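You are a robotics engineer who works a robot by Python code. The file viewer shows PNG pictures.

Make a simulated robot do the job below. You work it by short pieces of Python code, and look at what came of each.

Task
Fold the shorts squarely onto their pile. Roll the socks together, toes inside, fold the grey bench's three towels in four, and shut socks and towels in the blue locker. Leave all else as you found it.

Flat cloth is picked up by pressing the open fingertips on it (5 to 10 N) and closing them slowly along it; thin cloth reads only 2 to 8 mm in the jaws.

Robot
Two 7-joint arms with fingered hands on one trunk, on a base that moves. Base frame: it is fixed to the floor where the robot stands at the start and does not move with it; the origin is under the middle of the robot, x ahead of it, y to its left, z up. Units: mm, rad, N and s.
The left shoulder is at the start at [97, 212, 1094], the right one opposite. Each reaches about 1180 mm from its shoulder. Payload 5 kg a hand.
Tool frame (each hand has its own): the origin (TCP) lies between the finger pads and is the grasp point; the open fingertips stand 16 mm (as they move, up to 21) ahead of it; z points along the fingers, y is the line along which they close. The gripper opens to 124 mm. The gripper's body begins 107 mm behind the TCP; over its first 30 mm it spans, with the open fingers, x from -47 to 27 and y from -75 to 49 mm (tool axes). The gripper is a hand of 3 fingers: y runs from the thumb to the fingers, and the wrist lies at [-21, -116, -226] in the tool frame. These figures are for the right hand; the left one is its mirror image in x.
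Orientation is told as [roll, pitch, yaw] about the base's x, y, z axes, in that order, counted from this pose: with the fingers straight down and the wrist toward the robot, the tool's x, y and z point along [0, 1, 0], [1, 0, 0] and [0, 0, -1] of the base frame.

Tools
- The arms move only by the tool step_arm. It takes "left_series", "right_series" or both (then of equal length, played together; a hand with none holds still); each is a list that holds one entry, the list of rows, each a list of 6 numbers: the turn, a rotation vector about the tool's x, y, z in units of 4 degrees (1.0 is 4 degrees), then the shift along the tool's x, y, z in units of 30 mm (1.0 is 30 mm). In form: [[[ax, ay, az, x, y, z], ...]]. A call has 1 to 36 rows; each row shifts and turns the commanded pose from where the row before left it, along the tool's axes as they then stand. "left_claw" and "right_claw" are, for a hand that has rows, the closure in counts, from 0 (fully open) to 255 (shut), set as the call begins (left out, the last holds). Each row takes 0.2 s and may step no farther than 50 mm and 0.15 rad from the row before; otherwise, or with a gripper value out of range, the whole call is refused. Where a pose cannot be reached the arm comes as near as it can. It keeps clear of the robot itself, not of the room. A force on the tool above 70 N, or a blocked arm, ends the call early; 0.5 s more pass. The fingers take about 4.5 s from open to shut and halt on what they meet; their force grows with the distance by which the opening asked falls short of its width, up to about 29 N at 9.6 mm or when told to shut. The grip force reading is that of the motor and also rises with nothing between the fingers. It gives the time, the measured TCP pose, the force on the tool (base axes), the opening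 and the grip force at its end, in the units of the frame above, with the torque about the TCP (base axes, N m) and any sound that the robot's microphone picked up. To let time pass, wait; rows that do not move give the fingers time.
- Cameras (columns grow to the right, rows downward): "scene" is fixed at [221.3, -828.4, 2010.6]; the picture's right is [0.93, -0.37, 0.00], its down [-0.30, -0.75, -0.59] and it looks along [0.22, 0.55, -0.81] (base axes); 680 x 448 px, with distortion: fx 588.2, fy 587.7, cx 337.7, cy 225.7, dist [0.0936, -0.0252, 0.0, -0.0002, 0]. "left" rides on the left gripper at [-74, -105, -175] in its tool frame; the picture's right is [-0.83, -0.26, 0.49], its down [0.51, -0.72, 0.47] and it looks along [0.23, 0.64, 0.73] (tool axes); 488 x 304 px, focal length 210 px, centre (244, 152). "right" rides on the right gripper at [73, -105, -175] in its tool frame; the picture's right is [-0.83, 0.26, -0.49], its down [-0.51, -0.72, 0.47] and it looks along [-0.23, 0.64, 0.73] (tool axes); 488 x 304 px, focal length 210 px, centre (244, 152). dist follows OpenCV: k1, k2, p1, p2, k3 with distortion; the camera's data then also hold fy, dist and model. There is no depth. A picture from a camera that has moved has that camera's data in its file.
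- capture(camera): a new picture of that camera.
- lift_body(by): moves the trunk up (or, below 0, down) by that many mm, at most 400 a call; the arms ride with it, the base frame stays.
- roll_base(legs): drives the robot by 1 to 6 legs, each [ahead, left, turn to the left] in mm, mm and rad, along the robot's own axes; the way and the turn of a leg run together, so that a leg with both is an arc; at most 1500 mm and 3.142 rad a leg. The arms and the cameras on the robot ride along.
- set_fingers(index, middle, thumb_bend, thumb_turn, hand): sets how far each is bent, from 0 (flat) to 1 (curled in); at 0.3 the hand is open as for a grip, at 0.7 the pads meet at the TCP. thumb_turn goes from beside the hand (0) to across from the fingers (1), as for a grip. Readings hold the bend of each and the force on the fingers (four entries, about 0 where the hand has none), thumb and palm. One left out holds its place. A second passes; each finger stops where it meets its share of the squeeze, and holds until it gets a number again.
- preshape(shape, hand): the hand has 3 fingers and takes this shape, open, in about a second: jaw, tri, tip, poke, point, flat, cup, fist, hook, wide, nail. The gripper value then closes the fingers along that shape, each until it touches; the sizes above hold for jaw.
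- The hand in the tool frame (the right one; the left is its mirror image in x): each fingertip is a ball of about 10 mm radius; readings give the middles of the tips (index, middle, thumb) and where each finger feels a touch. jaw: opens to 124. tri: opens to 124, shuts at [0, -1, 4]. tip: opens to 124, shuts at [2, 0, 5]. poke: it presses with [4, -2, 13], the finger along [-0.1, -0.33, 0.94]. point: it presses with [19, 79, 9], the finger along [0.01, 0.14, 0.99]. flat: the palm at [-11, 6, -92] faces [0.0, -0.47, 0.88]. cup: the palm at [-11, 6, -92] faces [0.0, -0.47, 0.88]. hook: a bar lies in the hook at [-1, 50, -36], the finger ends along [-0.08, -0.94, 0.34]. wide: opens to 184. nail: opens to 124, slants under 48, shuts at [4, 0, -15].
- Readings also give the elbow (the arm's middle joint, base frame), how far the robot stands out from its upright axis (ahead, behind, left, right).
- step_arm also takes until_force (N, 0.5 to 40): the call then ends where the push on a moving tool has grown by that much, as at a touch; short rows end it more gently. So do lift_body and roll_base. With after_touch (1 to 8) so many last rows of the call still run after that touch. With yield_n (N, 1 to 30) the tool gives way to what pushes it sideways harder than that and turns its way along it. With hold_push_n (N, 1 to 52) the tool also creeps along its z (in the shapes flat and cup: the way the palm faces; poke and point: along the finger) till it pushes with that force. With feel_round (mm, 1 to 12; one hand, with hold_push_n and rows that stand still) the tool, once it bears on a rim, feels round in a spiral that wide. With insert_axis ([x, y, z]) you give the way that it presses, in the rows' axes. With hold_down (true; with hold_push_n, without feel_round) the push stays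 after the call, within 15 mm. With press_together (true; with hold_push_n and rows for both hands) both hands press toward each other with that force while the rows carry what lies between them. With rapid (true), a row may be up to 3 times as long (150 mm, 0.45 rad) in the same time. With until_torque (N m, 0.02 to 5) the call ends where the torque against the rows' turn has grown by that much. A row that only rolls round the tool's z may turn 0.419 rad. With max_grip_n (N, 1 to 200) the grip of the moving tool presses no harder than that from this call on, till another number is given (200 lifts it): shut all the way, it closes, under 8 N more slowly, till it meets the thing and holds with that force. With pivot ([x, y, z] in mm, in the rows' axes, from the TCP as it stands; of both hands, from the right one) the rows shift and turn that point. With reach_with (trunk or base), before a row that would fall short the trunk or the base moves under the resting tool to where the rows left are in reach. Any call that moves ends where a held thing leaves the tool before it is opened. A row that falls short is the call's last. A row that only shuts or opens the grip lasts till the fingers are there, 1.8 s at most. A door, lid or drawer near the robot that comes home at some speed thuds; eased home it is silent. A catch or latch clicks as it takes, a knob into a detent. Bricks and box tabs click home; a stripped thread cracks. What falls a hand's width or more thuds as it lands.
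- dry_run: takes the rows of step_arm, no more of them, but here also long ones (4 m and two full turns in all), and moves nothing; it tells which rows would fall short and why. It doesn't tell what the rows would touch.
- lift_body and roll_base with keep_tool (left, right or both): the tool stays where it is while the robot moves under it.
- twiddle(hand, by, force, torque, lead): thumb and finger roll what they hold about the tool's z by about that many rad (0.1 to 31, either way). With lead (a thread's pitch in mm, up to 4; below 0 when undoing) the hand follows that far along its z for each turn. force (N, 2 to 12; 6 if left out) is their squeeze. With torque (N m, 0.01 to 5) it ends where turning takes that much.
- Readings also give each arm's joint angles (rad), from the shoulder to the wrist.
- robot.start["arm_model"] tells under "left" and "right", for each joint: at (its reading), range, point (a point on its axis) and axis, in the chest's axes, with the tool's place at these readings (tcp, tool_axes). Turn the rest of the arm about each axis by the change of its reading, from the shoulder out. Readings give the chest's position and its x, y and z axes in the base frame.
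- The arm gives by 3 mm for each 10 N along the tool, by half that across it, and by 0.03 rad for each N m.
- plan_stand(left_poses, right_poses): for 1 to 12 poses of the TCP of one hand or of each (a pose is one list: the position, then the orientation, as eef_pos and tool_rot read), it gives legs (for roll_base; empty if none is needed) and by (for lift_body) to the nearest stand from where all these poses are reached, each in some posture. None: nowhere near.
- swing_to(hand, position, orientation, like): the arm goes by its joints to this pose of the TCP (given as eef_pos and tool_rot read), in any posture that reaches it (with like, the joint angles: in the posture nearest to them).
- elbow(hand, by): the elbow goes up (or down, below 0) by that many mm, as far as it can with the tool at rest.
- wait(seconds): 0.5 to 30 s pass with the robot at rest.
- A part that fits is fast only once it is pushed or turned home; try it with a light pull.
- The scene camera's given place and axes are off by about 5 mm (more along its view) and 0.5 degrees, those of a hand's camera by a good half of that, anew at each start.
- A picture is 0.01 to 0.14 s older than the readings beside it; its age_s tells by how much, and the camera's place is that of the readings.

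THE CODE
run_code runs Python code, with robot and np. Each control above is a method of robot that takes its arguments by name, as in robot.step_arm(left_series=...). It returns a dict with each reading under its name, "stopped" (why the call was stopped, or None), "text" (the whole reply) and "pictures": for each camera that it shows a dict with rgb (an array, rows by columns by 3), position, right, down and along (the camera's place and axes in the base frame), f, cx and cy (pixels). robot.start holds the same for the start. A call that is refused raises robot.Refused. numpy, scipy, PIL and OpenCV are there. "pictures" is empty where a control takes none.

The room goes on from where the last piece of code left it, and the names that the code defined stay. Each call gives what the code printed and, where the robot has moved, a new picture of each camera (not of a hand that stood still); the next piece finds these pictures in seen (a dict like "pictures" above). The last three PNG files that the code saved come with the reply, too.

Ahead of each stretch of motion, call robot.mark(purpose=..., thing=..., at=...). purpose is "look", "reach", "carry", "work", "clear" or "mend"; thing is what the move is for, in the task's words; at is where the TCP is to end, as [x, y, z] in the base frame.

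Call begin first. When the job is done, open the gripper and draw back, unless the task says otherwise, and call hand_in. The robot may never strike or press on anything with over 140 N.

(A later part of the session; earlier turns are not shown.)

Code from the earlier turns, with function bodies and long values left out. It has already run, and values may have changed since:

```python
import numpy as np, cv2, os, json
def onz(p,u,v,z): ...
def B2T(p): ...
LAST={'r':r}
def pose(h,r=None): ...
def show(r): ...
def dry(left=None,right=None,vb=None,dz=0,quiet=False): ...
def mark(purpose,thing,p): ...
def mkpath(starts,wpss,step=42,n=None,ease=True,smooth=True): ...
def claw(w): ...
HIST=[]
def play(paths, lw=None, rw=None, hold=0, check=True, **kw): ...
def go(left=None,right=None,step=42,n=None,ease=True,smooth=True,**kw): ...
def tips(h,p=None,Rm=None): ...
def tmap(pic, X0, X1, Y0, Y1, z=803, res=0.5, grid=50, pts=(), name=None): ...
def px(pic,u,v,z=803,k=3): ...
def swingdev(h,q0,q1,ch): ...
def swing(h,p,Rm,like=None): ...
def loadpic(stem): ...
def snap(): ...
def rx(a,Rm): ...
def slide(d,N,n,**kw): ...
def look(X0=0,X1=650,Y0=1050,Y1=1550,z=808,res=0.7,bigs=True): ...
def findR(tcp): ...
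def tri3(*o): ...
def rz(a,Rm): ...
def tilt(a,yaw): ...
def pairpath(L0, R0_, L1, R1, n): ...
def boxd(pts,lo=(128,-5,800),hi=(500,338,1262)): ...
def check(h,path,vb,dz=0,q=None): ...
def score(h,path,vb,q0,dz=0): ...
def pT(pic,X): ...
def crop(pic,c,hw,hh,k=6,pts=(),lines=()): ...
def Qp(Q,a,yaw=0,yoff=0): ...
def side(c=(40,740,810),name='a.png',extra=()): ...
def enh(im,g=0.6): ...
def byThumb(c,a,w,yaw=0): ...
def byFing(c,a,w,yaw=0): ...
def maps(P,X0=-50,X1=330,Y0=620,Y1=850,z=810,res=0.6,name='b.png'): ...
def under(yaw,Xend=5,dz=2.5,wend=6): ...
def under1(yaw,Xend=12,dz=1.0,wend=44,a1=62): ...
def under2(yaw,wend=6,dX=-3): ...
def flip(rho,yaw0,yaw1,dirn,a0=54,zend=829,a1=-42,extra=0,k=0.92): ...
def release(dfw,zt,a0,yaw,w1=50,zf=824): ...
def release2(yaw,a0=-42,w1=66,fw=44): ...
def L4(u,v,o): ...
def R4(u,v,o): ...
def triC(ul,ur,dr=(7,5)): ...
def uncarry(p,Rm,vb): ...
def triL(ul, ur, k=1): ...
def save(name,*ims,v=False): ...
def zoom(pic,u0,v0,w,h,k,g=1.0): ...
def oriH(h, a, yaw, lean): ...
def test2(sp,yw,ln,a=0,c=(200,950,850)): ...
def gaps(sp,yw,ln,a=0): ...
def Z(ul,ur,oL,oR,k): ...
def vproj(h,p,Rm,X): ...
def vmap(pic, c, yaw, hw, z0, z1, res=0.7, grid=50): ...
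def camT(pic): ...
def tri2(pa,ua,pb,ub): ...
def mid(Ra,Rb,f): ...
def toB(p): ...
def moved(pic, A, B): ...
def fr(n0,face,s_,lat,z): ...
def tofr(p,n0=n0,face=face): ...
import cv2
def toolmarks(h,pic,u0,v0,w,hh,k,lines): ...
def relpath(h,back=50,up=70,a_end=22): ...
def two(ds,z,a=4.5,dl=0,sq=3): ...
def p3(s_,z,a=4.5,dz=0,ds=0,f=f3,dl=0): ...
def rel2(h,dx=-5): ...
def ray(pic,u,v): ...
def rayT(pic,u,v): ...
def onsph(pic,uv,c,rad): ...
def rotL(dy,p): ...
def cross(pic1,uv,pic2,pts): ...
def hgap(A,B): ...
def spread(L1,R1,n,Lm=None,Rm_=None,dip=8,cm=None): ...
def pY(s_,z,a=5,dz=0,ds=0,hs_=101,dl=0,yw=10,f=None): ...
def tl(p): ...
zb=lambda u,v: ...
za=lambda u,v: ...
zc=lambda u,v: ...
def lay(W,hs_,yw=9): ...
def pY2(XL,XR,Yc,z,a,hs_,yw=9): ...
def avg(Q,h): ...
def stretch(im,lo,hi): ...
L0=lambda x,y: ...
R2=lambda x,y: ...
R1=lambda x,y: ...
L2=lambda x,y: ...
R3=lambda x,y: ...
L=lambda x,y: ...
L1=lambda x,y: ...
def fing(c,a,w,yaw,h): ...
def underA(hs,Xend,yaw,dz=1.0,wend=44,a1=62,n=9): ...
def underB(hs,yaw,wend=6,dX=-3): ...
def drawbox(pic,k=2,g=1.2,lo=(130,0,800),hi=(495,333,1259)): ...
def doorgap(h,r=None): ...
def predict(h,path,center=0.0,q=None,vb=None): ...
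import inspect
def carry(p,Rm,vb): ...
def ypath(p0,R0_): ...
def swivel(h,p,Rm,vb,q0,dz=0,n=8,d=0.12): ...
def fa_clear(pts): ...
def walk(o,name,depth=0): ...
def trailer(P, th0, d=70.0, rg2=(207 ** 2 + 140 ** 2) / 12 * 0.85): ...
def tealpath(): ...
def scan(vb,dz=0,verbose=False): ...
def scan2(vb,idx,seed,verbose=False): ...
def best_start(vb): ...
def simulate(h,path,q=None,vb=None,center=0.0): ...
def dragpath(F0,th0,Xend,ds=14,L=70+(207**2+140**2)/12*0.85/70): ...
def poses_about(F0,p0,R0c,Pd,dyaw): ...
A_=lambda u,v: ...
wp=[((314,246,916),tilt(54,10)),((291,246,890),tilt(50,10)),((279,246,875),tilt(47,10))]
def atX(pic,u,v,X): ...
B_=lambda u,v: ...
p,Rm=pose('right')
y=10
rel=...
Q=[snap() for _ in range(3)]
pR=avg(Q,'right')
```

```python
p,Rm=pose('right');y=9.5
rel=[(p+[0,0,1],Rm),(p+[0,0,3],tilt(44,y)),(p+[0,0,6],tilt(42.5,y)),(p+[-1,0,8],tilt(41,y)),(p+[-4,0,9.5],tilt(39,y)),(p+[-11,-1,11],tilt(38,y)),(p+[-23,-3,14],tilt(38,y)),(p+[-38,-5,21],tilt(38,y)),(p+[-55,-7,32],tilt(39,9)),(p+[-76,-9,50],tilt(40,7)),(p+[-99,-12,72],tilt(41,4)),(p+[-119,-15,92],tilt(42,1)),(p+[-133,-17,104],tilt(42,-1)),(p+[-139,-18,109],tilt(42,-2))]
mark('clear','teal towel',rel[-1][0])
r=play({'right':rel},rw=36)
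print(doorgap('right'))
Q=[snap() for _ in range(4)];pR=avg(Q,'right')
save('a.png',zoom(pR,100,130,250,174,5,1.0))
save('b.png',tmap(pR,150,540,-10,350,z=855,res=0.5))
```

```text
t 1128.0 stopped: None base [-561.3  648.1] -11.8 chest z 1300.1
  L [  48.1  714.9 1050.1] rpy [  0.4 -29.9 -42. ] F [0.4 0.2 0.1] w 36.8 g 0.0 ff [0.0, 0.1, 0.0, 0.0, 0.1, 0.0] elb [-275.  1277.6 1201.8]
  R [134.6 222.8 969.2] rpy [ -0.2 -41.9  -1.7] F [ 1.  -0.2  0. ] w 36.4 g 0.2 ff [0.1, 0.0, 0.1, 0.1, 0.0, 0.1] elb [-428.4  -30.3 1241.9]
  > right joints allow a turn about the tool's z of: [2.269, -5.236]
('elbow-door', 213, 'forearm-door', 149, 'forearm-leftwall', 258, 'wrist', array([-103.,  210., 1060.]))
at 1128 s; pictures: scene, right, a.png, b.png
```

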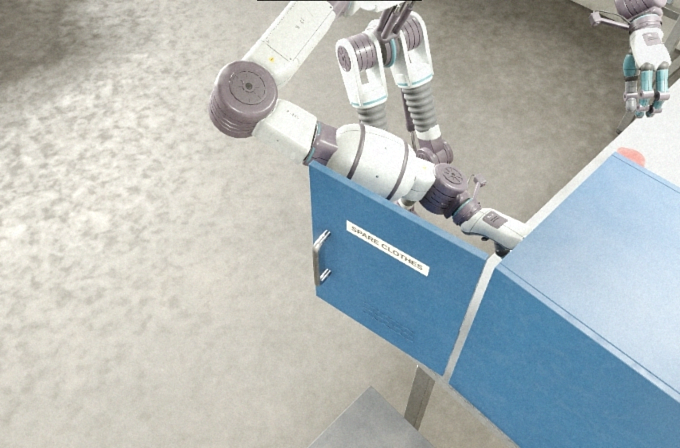

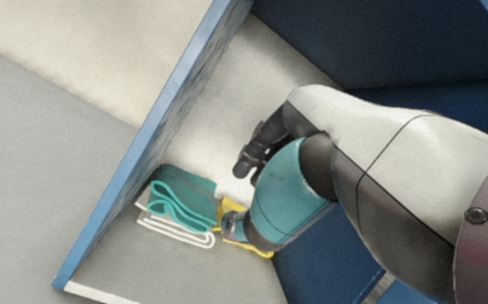

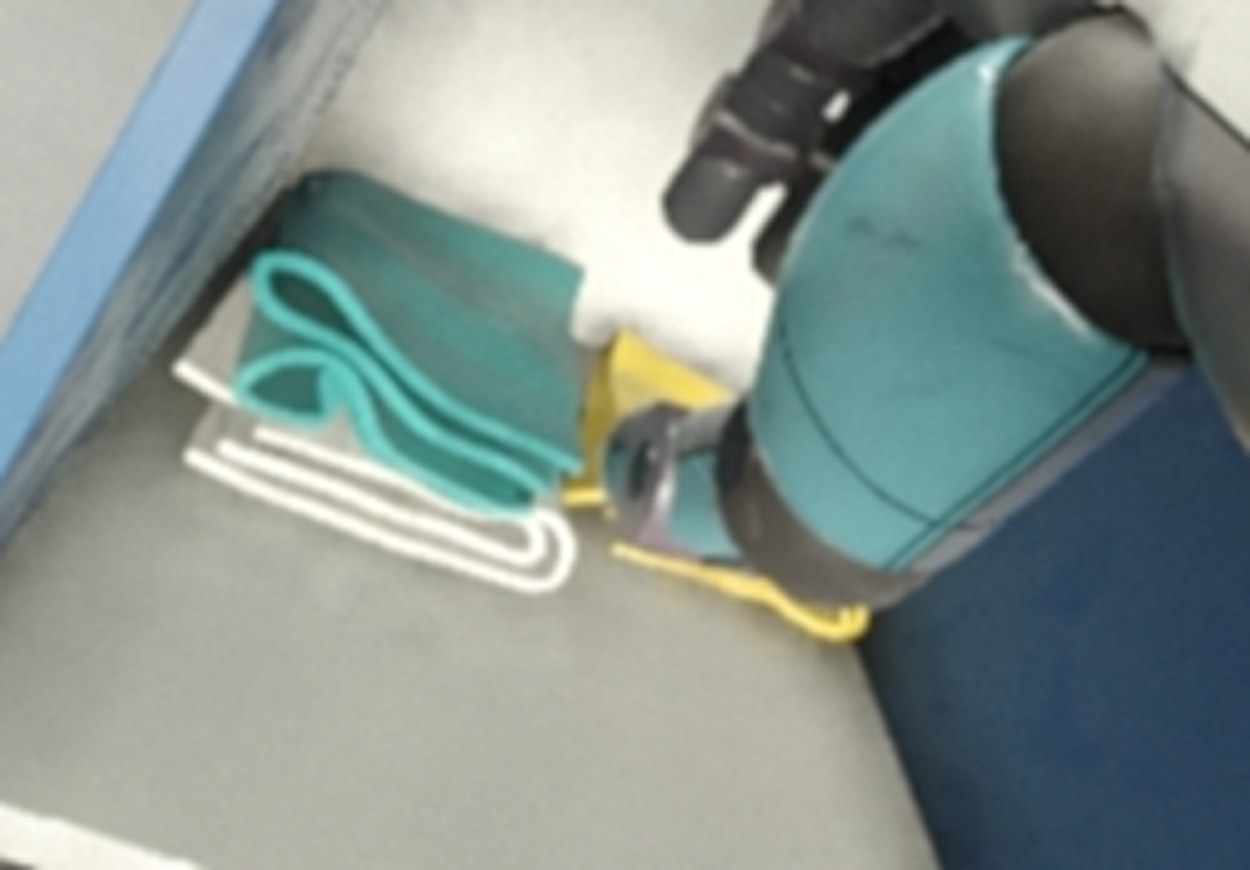

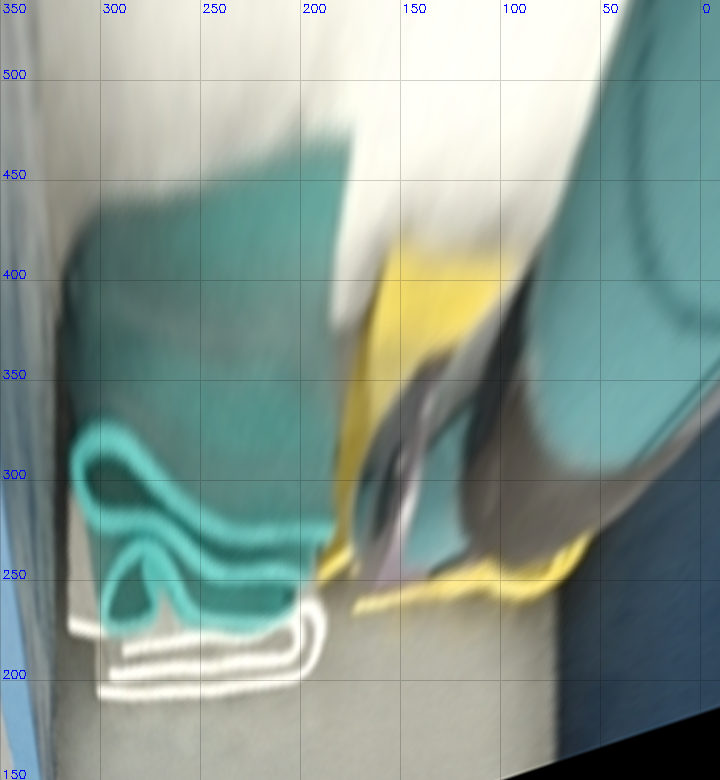

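```python
B_=lambda u,v:(100+u/5-0.4,130+v/5-0.4)
for nm,uv in dict(topLoopTop=(285,253),topLoopL=(252,280),crest3=(320,352),crest4=(340,372),lowLoopL=(236,392),lowLoopBot=(300,424),kink=(325,410),l4R=(380,460),l4end=(535,510),l3end=(545,487),l1end=(580,467),whiteTop=(300,442)).items():
    print(nm,[atX(pR,*B_(*uv),X).tolist() for X in(250,265,280)])
# rectified front view on the plane X'=265
def fmap(pic,X,Y0,Y1,Z0,Z1,res=0.2,grid=20):
    ys=np.arange(Y1,Y0,-res);zs=np.arange(Z1,Z0,-res);YY,ZZ=np.meshgrid(ys,zs)
    uv=pT(pic,np.c_[np.full(YY.size,X),YY.ravel(),ZZ.ravel()]).reshape(YY.shape+(2,)).astype(np.float32)
    im=np.ascontiguousarray(cv2.remap(pic['rgb'],uv[...,0],uv[...,1],cv2.INTER_CUBIC));ov=im.copy()
    for g in np.arange(np.ceil(Y0/grid)*grid,Y1,grid): c=int((Y1-g)/res);cv2.line(ov,(c,0),(c,im.shape[0]),(0,0,0),1)
    for g in np.arange(np.ceil(Z0/grid)*grid,Z1,grid): c=int((Z1-g)/res);cv2.line(ov,(0,c),(im.shape[1],c),(0,0,0),1)
    im=cv2.addWeighted(ov,0.2,im,0.8,0)
    for g in np.arange(np.ceil(Y0/grid)*grid,Y1,grid): cv2.putText(im,str(int(g)),(int((Y1-g)/res)+2,12),cv2.FONT_HERSHEY_SIMPLEX,0.4,(255,0,0),1)
    for g in np.arange(np.ceil(Z0/grid)*grid,Z1,grid): cv2.putText(im,str(int(g)),(2,int((Z1-g)/res)-2),cv2.FONT_HERSHEY_SIMPLEX,0.4,(255,0,0),1)
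    return im
save('a.png',fmap(pR,262,140,340,795,945,res=0.16))
```

```text
topLoopTop [[250.0, 307.0, 888.0], [265.0, 307.0, 881.0], [280.0, 307.0, 875.0]]
topLoopL [[250.0, 311.0, 876.0], [265.0, 311.0, 869.0], [280.0, 312.0, 861.0]]
crest3 [[250.0, 283.0, 865.0], [265.0, 282.0, 857.0], [280.0, 281.0, 849.0]]
crest4 [[250.0, 275.0, 862.0], [265.0, 273.0, 854.0], [280.0, 272.0, 846.0]]
lowLoopL [[250.0, 298.0, 842.0], [265.0, 298.0, 833.0], [280.0, 298.0, 823.0]]
lowLoopBot [[250.0, 277.0, 841.0], [265.0, 275.0, 832.0], [280.0, 274.0, 823.0]]
kink [[250.0, 272.0, 849.0], [265.0, 271.0, 840.0], [280.0, 269.0, 831.0]]
l4R [[250.0, 250.0, 841.0], [265.0, 247.0, 832.0], [280.0, 244.0, 823.0]]
l4end [[250.0, 197.0, 848.0], [265.0, 192.0, 839.0], [280.0, 187.0, 830.0]]
l3end [[250.0, 199.0, 856.0], [265.0, 194.0, 848.0], [280.0, 189.0, 840.0]]
l1end [[250.0, 193.0, 868.0], [265.0, 187.0, 860.0], [280.0, 182.0, 852.0]]
whiteTop [[250.0, 274.0, 835.0], [265.0, 272.0, 826.0], [280.0, 271.0, 817.0]]
at 1128 s; pictures: a.png
```

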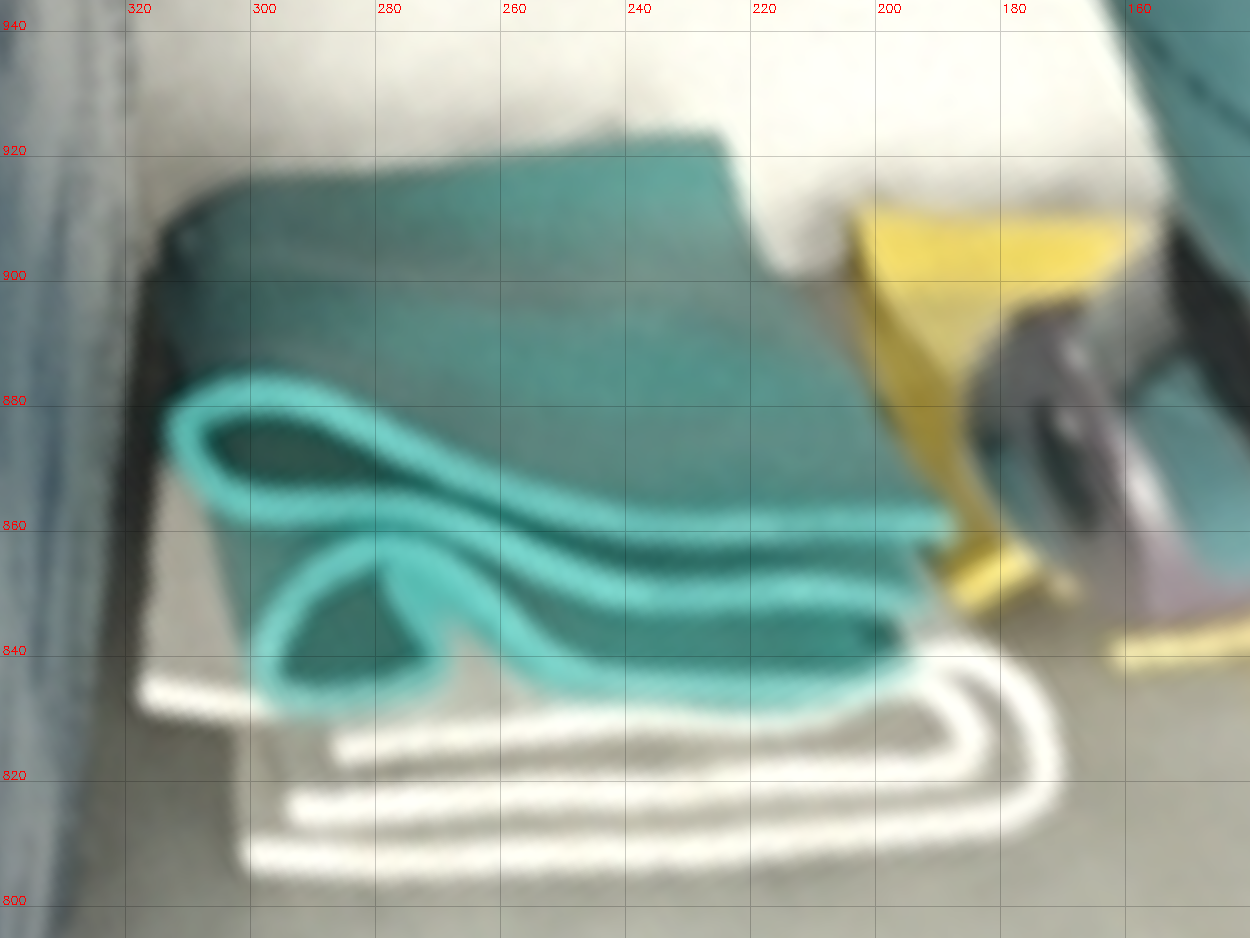

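```python
pk=(np.array([-276,344,845.]),tilt(52,-2))
SA=(np.array([92,775,935.]),tilt(0,15))
wl=[((80,740,1000),tilt(15,-12)),SA];wr=[((-50,285,925),tilt(47,-2)),pk]
pa=mkpath([pose('left'),pose('right')],[wl,wr],step=42);print(len(pa[0]))
extL=[(np.array([97,777,820.]),tilt(0,15))]
for h,pp in(('left',pa[0]+extL),('right',pa[1])):
    o=simulate(h,pp)
    for (p_,R_),(q,e,pts) in list(zip(pp,o))[1::3]+[(pp[-1],o[-1])]: print(h[0],p_.round(),np.round(q,2).tolist(),round(e),pts[3].round())
print(dry(left=pa[0],right=pa[1],quiet=True))
```

```text
13
l [  58.  721. 1039.] [1.01, 1.3, -0.85, 2.45, 0.42, -0.81, 1.01] 0 [-261. 1267. 1183.]
l [  77.  735. 1009.] [1.06, 1.15, -0.87, 2.43, 0.41, -1.24, 1.13] 0 [-221. 1229. 1134.]
l [ 86. 751. 979.] [1.08, 1.05, -0.88, 2.37, 0.43, -1.5, 1.24] 0 [-198. 1199. 1105.]
l [ 91. 768. 948.] [1.07, 0.98, -0.87, 2.28, 0.48, -1.67, 1.36] 0 [-186. 1179. 1085.]
l [ 97. 777. 820.] [0.94, 0.94, -0.95, 2.12, 0.34, -1.54, 1.45] 0 [-209. 1168. 1043.]
l [ 97. 777. 820.] [0.94, 0.94, -0.95, 2.12, 0.34, -1.54, 1.45] 0 [-209. 1168. 1043.]
r [ 91. 239. 960.] [1.73, 1.21, -1.91, 2.12, -0.53, -0.82, 1.98] 0 [-452.  -35. 1236.]
r [-18. 275. 934.] [1.58, 1.3, -1.97, 2.31, -0.79, -1.01, 2.04] 0 [-503.  -41. 1221.]
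r [-126.  307.  902.] [1.4, 1.34, -2.08, 2.41, -1.08, -1.21, 2.08] 0 [-536.  -40. 1204.]
r [-233.  334.  862.] [1.2, 1.3, -2.21, 2.41, -1.39, -1.44, 2.11] 0 [-548.  -33. 1171.]
r [-276.  344.  845.] [1.12, 1.27, -2.26, 2.37, -1.49, -1.54, 2.11] 0 [-549.  -27. 1152.]
every row is in reach
at 1128 s; pictures: scene
```

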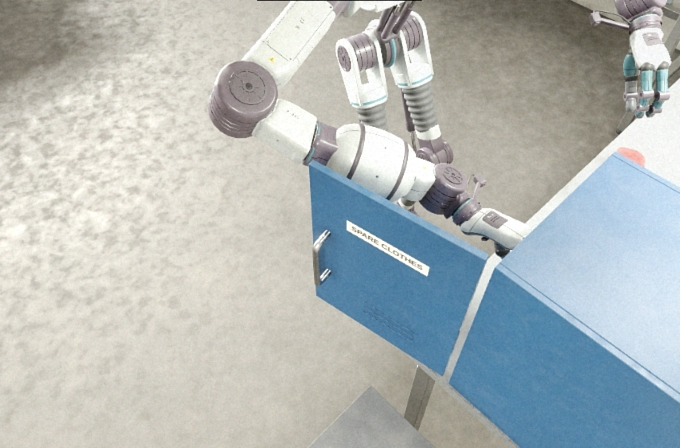

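```python
mark('reach','socks',(97,777,820))
r=play({'left':pa[0],'right':pa[1]},lw=112,hold=3)
Q=[snap() for _ in range(4)];pL=avg(Q,'left');pR=avg(Q,'right')
save('a.png',zoom(pL,140,120,240,184,5,1.0))
save('b.png',tmap(pL,0,220,670,900,z=822,res=0.25,grid=20,pts=tips('left')))
save('c.png',zoom(pR,0,0,244,152,5,1.0))
print(tips('left').round())
```

```text
t 1131.3 stopped: None base [-561.3  648. ] -11.8 chest z 1299.3
  L [ 91.8 775.  935.8] rpy [ 0.  0. 15.] F [ 0.3 -0.   0.5] w 112.4 g 0.0 ff [0.0, 0.0, 0.0, 0.0, 0.0, 0.1] elb [-182.7 1171.  1075.1]
  R [-276.8  343.6  845.1] rpy [ -0.2 -51.8  -1.8] F [ 0.6 -0.1  0. ] w 36.4 g 0.0 ff [0.0, 0.1, 0.0, 0.0, 0.0, 0.0] elb [-568.7  -27.4 1151. ]
  > left joints allow a turn about the tool's z of: [4.538, -1.396]
  > right joints allow a turn about the tool's z of: [1.222, -1.571]
[[156. 784. 930.]
 [150. 808. 931.]
 [ 28. 758. 932.]]
at 1131 s; pictures: scene, right, left, a.png, b.png, c.png
```

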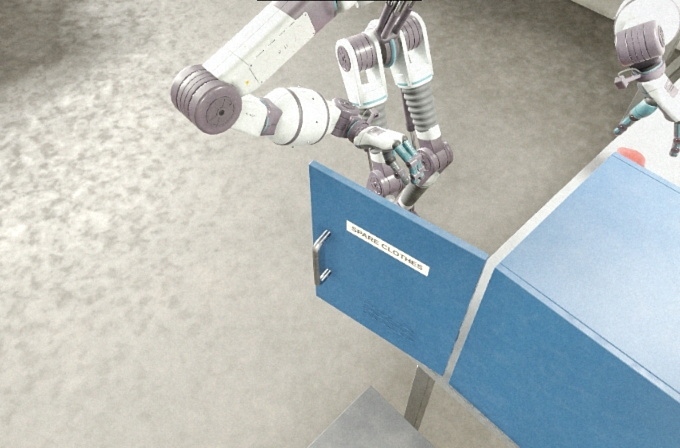

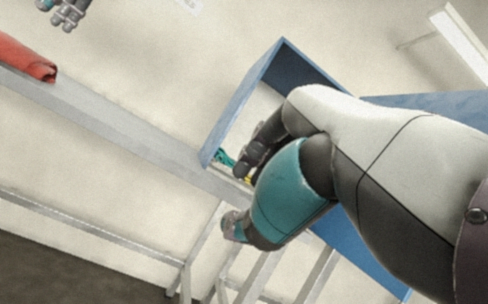

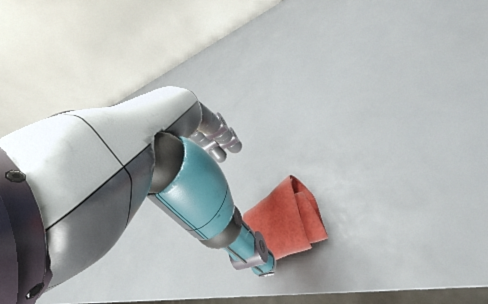

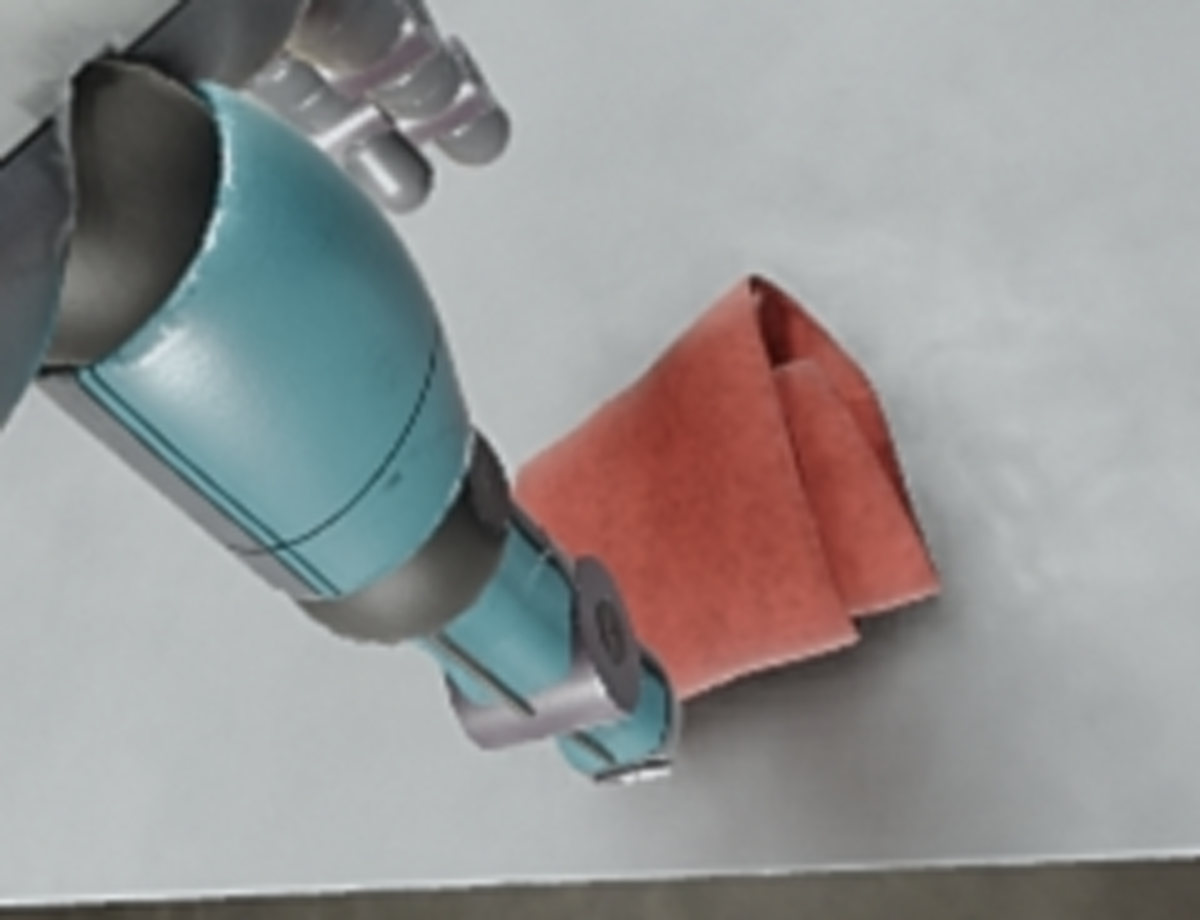

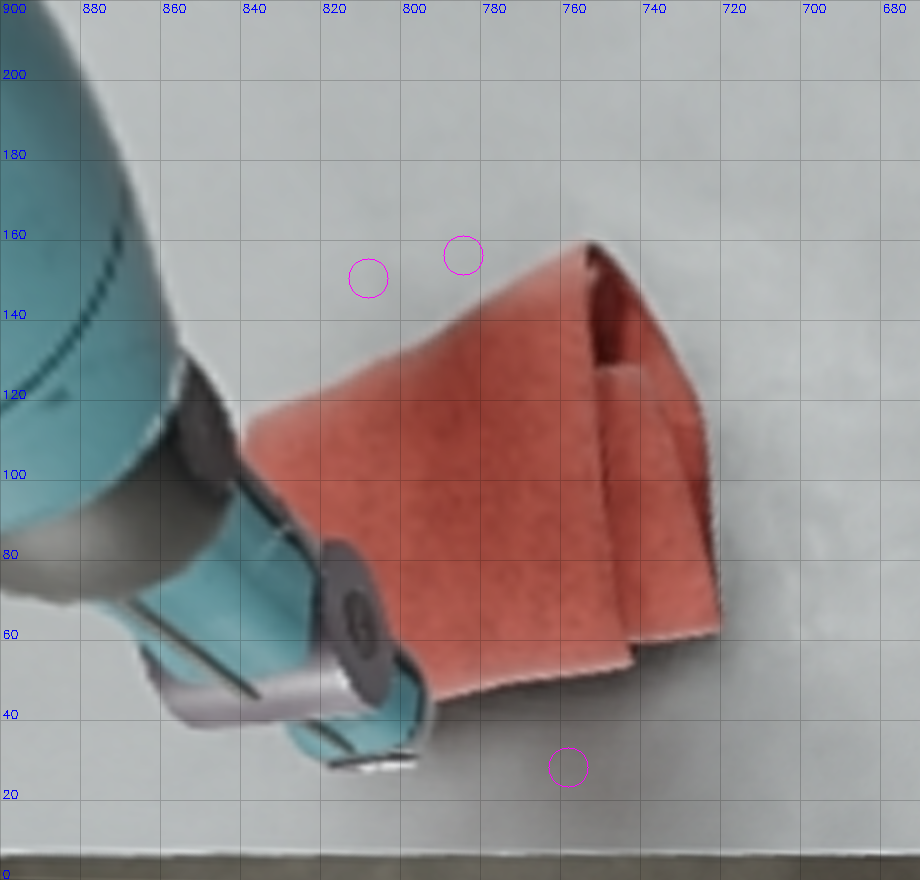

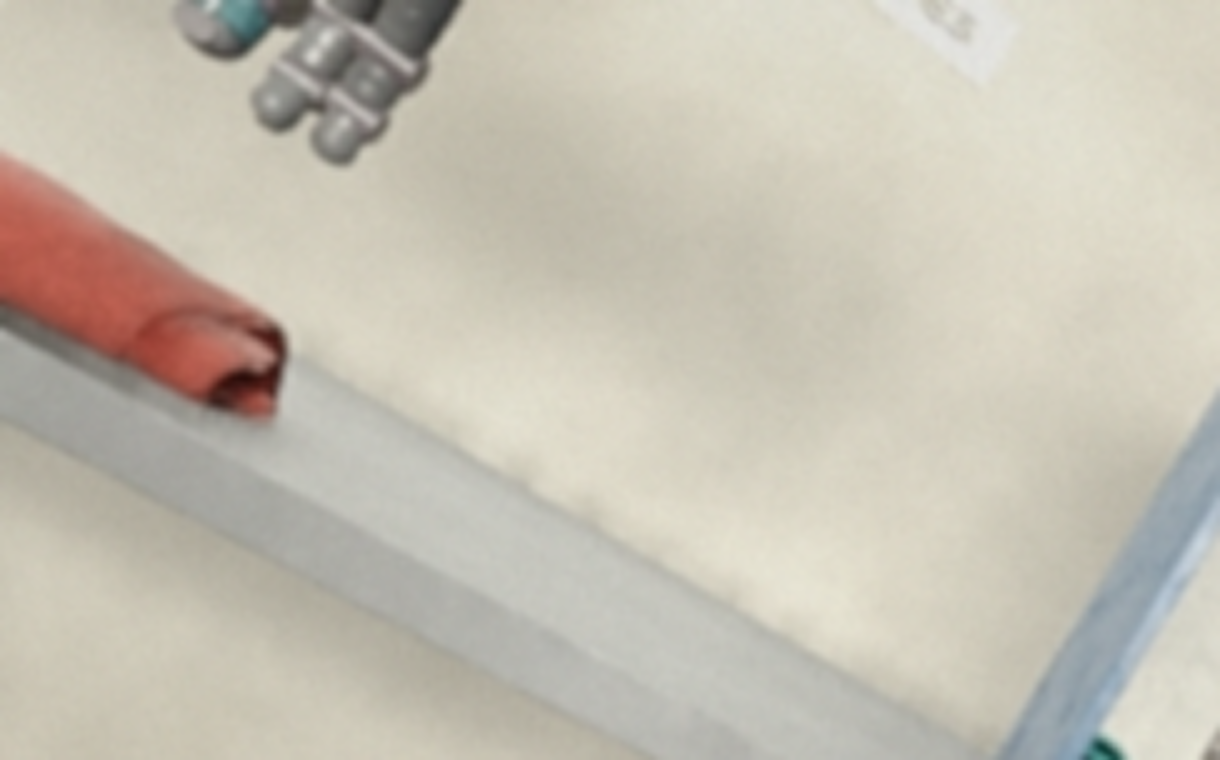

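```python
G=(np.array([92.5,781,820.5]),tilt(0,18))
r=go(left=[(np.array([92.5,780,880.]),tilt(0,17.5)),G],n=8)
print(tips('left').round(1))
Q=[snap() for _ in range(4)];pL=avg(Q,'left');pR=avg(Q,'right')
save('a.png',zoom(pL,140,90,240,214,5,1.0))
save('c.png',zoom(pR,0,0,122,110,8,1.0))
```

```text
t 1133.4 stopped: None base [-561.3  648. ] -11.8 chest z 1300.0
  L [ 91.8 780.7 820.5] rpy [ 0.2  0.3 18.1] F [ 0.4 -0.2  0.4] w 112.4 g 0.0 ff [0.0, 0.1, 0.1, 0.1, 0.0, 0.1] elb [-209.3 1166.8 1042. ]
  R [-276.6  343.6  845.2] rpy [ -0.2 -51.8  -1.8] F [ 0.9 -0.   0.1] w 36.4 g 0.1 ff [0.0, 0.2, 0.0, 0.0, 0.0, 0.0] elb [-568.4  -26.6 1151.1]
  > left joints allow a turn about the tool's z of: [4.538, -1.396]
[[155.7 793.3 814.7]
 [148.5 816.6 815.3]
 [ 29.3 760.1 817.3]]
at 1133 s; pictures: scene, left, a.png, c.png
```

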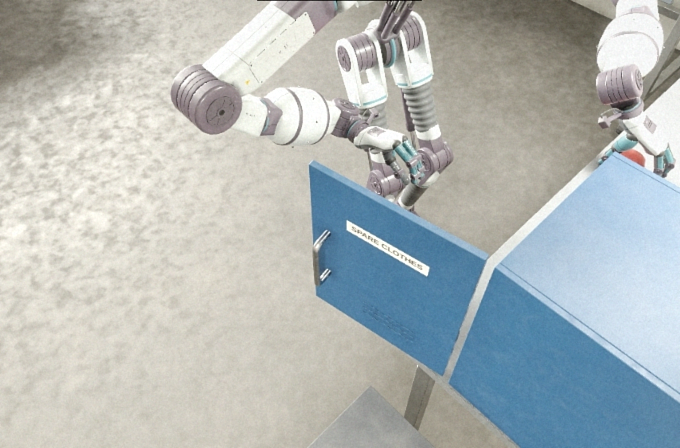

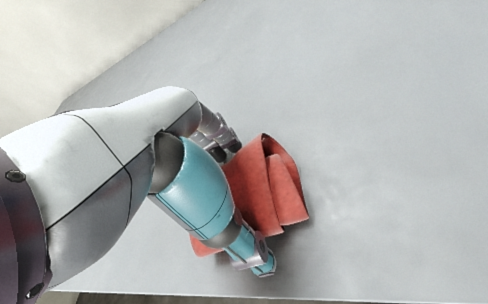

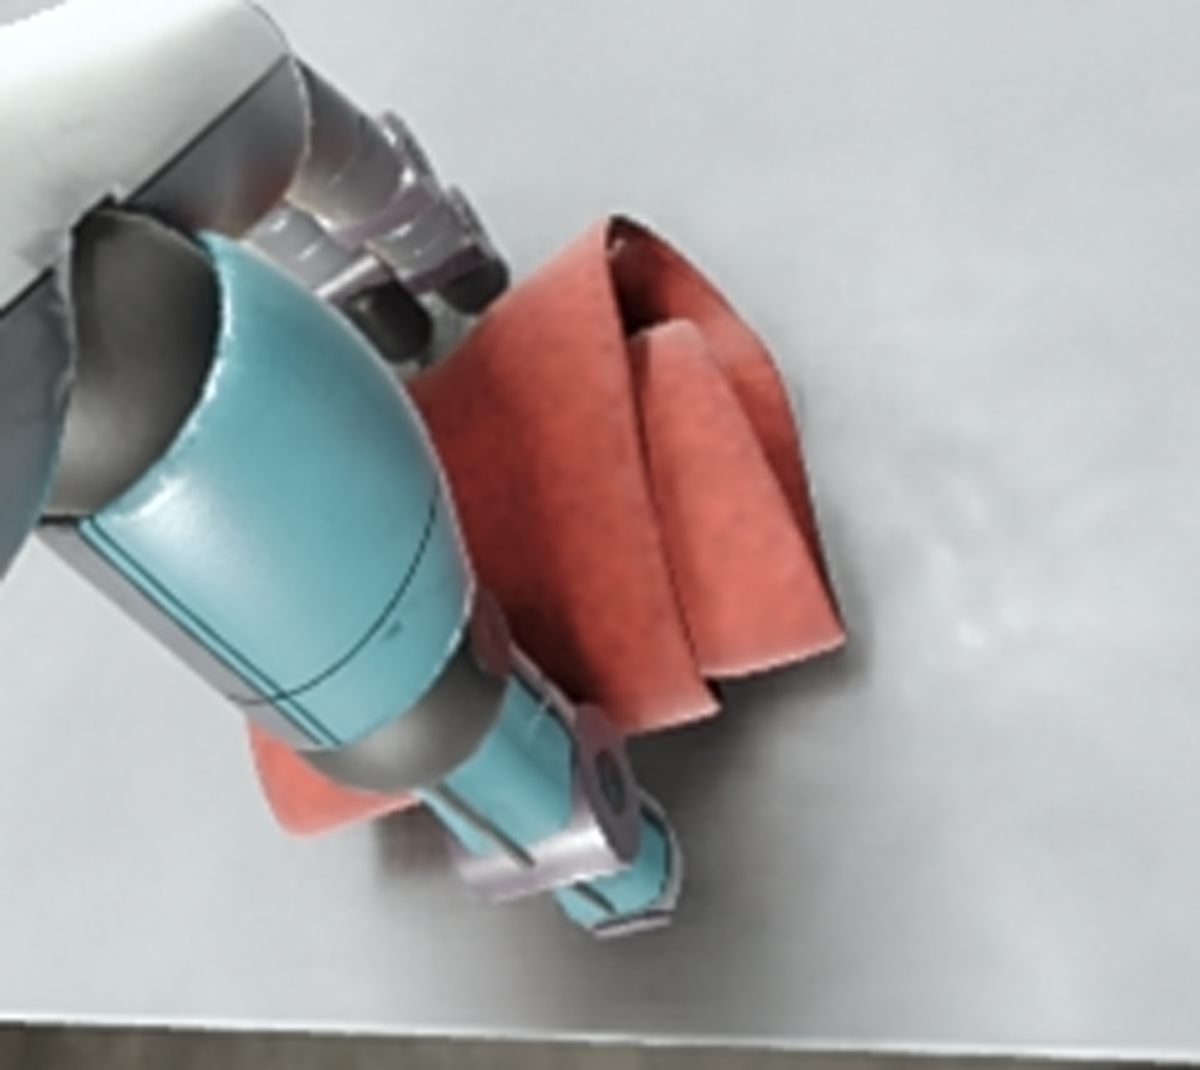

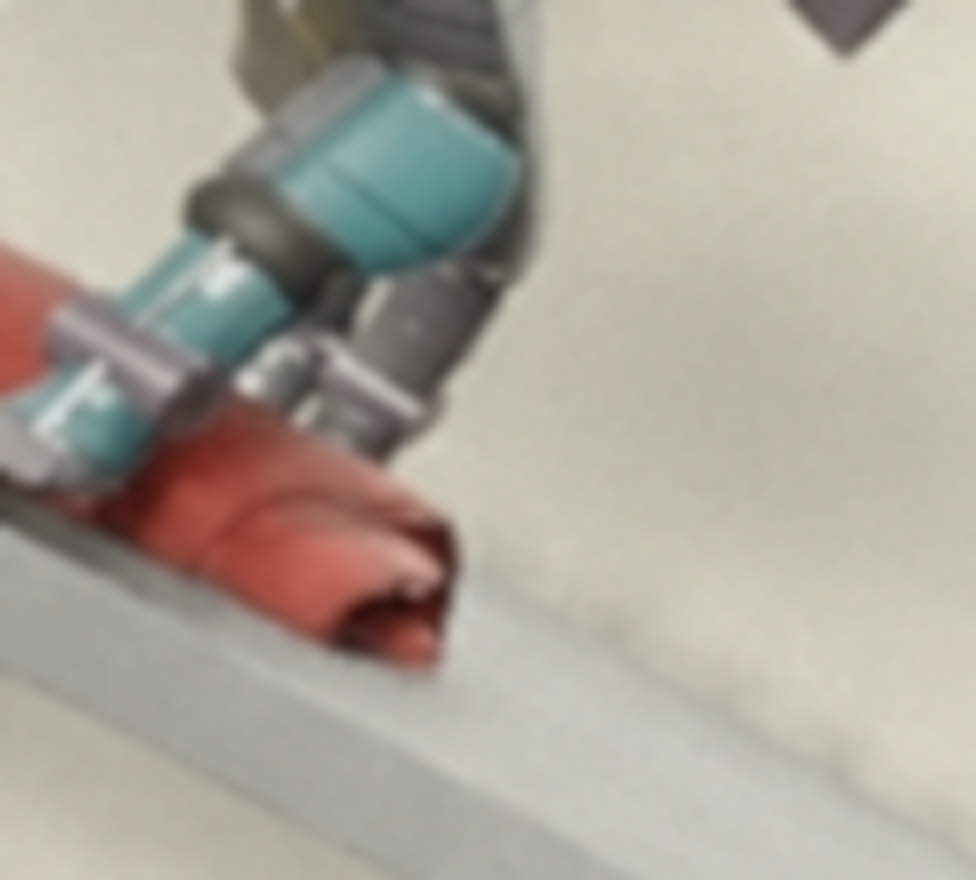

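```python
r=show(robot.step_arm(left_series=[[[0.]*6]*8],left_claw=claw(55)));HIST.append(r)
print(tips('left').round(1))
Q=[snap() for _ in range(4)];pL=avg(Q,'left');pR=avg(Q,'right')
save('a.png',zoom(pL,140,90,240,214,5,1.0))
save('c.png',zoom(pR,0,0,122,110,8,1.0))
```

```text
t 1136.7 stopped: None base [-561.3  648. ] -11.8 chest z 1299.9
  L [ 91.9 780.9 820.1] rpy [ 0.2  0.3 18.1] F [0.4 0.  1.3] w 30.4 g 0.5 ff [0.0, 0.0, 0.0, 0.1, 0.0, 0.0] elb [-209.3 1166.8 1042. ]
  R [-276.7  343.5  845.1] rpy [ -0.2 -51.8  -1.8] F [ 0.7 -0.1  0.1] w 36.4 g 0.1 ff [0.0, 0.0, 0.1, 0.0, 0.0, 0.0] elb [-568.4  -26.6 1151.1]
  > left joints allow a turn about the tool's z of: [4.538, -1.396]
[[116.4 780.5 814.8]
 [111.2 802.6 814.4]
 [ 63.9 772.5 816.1]]
at 1137 s; pictures: scene, left, a.png, c.png
```

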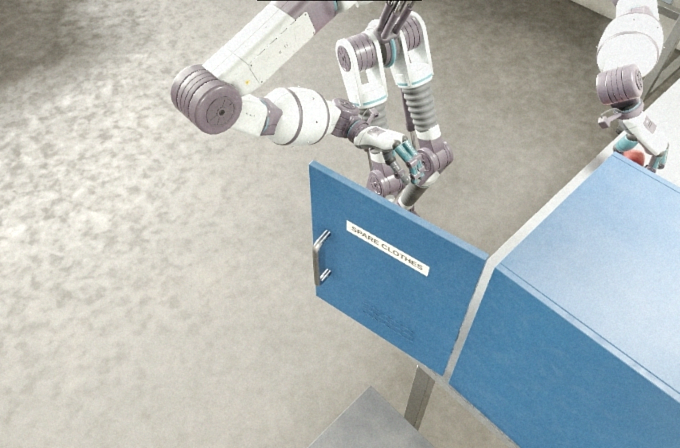

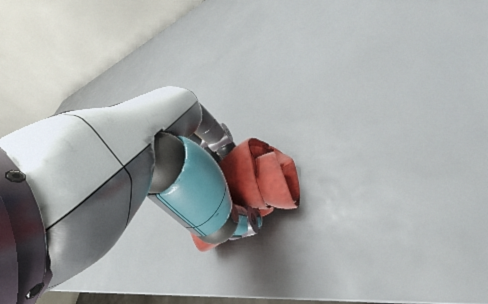

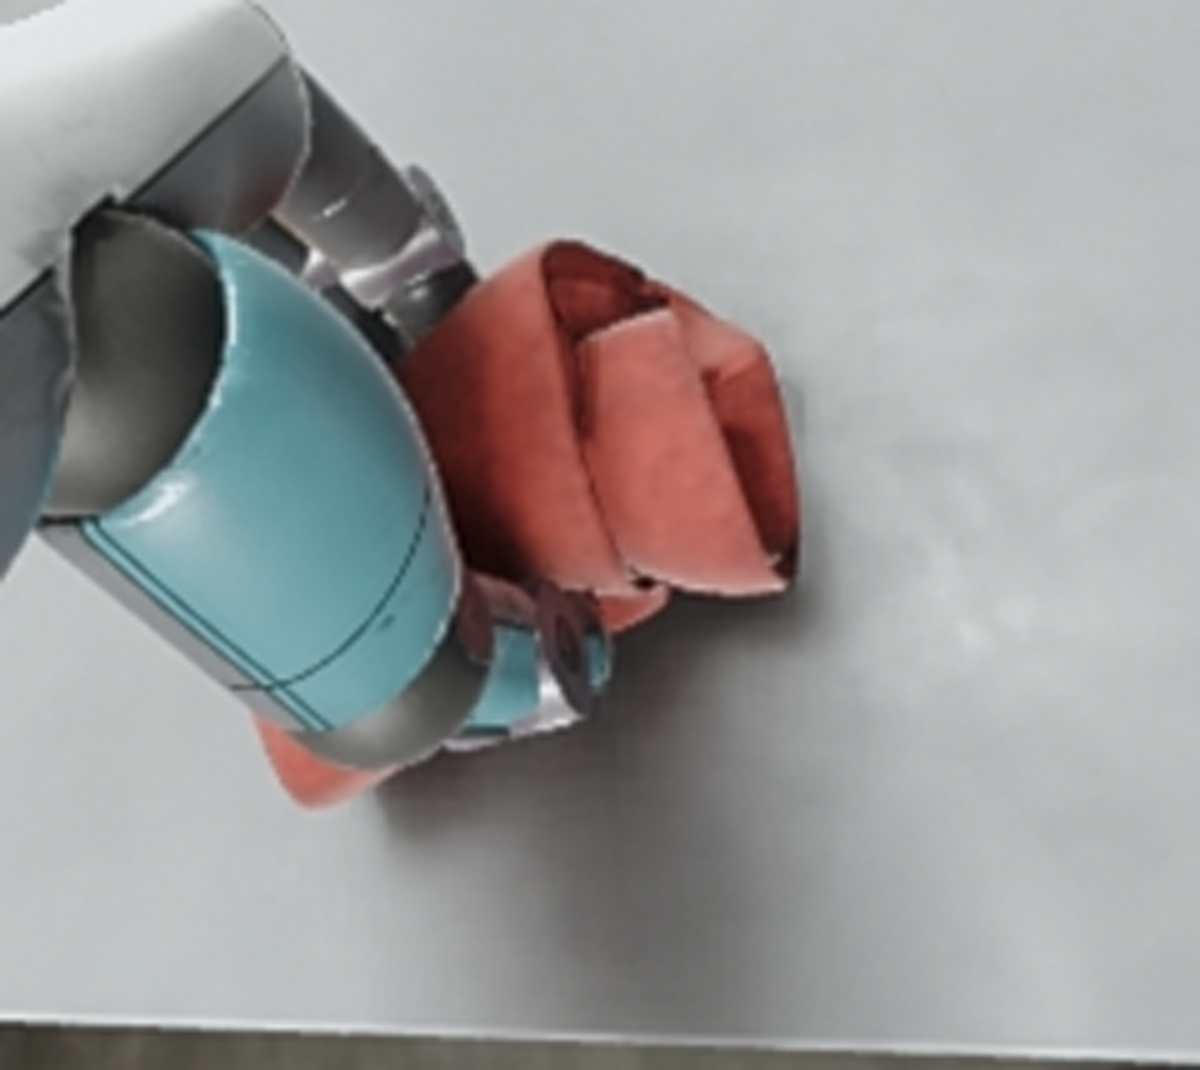

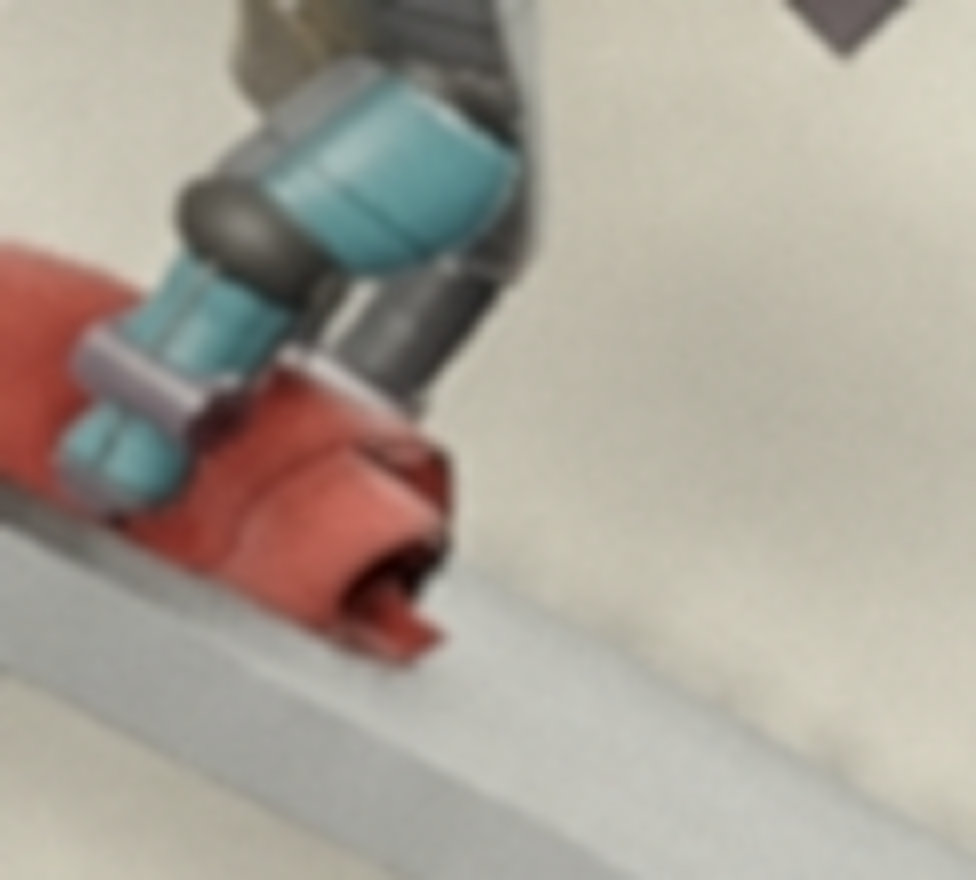

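```python
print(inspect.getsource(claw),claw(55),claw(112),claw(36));print(LAST['r']['text'])
save('a.png',zoom(pL,190,125,125,110,10,0.9))
sc=robot.capture(camera='scene')['pictures']['scene'];save('b.png',zoom(sc,590,110,90,80,12,1.0))
```

```text
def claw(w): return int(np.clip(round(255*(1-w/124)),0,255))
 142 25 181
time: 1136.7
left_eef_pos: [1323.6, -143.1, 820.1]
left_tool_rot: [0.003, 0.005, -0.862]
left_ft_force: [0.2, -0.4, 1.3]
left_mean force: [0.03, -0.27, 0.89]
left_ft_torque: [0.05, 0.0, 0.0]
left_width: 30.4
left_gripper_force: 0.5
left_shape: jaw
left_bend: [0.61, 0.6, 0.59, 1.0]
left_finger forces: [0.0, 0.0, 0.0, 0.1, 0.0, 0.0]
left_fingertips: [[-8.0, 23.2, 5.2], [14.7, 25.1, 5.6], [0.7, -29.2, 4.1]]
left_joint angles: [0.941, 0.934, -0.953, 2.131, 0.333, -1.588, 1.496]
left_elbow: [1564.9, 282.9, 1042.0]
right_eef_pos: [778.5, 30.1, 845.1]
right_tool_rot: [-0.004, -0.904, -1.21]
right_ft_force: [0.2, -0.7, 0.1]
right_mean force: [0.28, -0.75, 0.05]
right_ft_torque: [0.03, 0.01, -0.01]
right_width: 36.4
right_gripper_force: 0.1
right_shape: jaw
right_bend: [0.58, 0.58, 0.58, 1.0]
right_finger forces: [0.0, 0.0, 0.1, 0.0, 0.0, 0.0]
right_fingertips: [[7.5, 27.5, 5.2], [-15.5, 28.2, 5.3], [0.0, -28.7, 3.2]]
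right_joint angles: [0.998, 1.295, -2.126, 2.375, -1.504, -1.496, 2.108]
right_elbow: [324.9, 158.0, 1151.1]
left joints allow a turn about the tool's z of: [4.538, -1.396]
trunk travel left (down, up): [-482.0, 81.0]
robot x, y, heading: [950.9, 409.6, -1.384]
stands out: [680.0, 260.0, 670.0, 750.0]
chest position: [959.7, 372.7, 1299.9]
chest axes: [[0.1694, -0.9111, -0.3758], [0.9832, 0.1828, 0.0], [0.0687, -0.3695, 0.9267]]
at 1137 s; pictures: a.png, b.png
```

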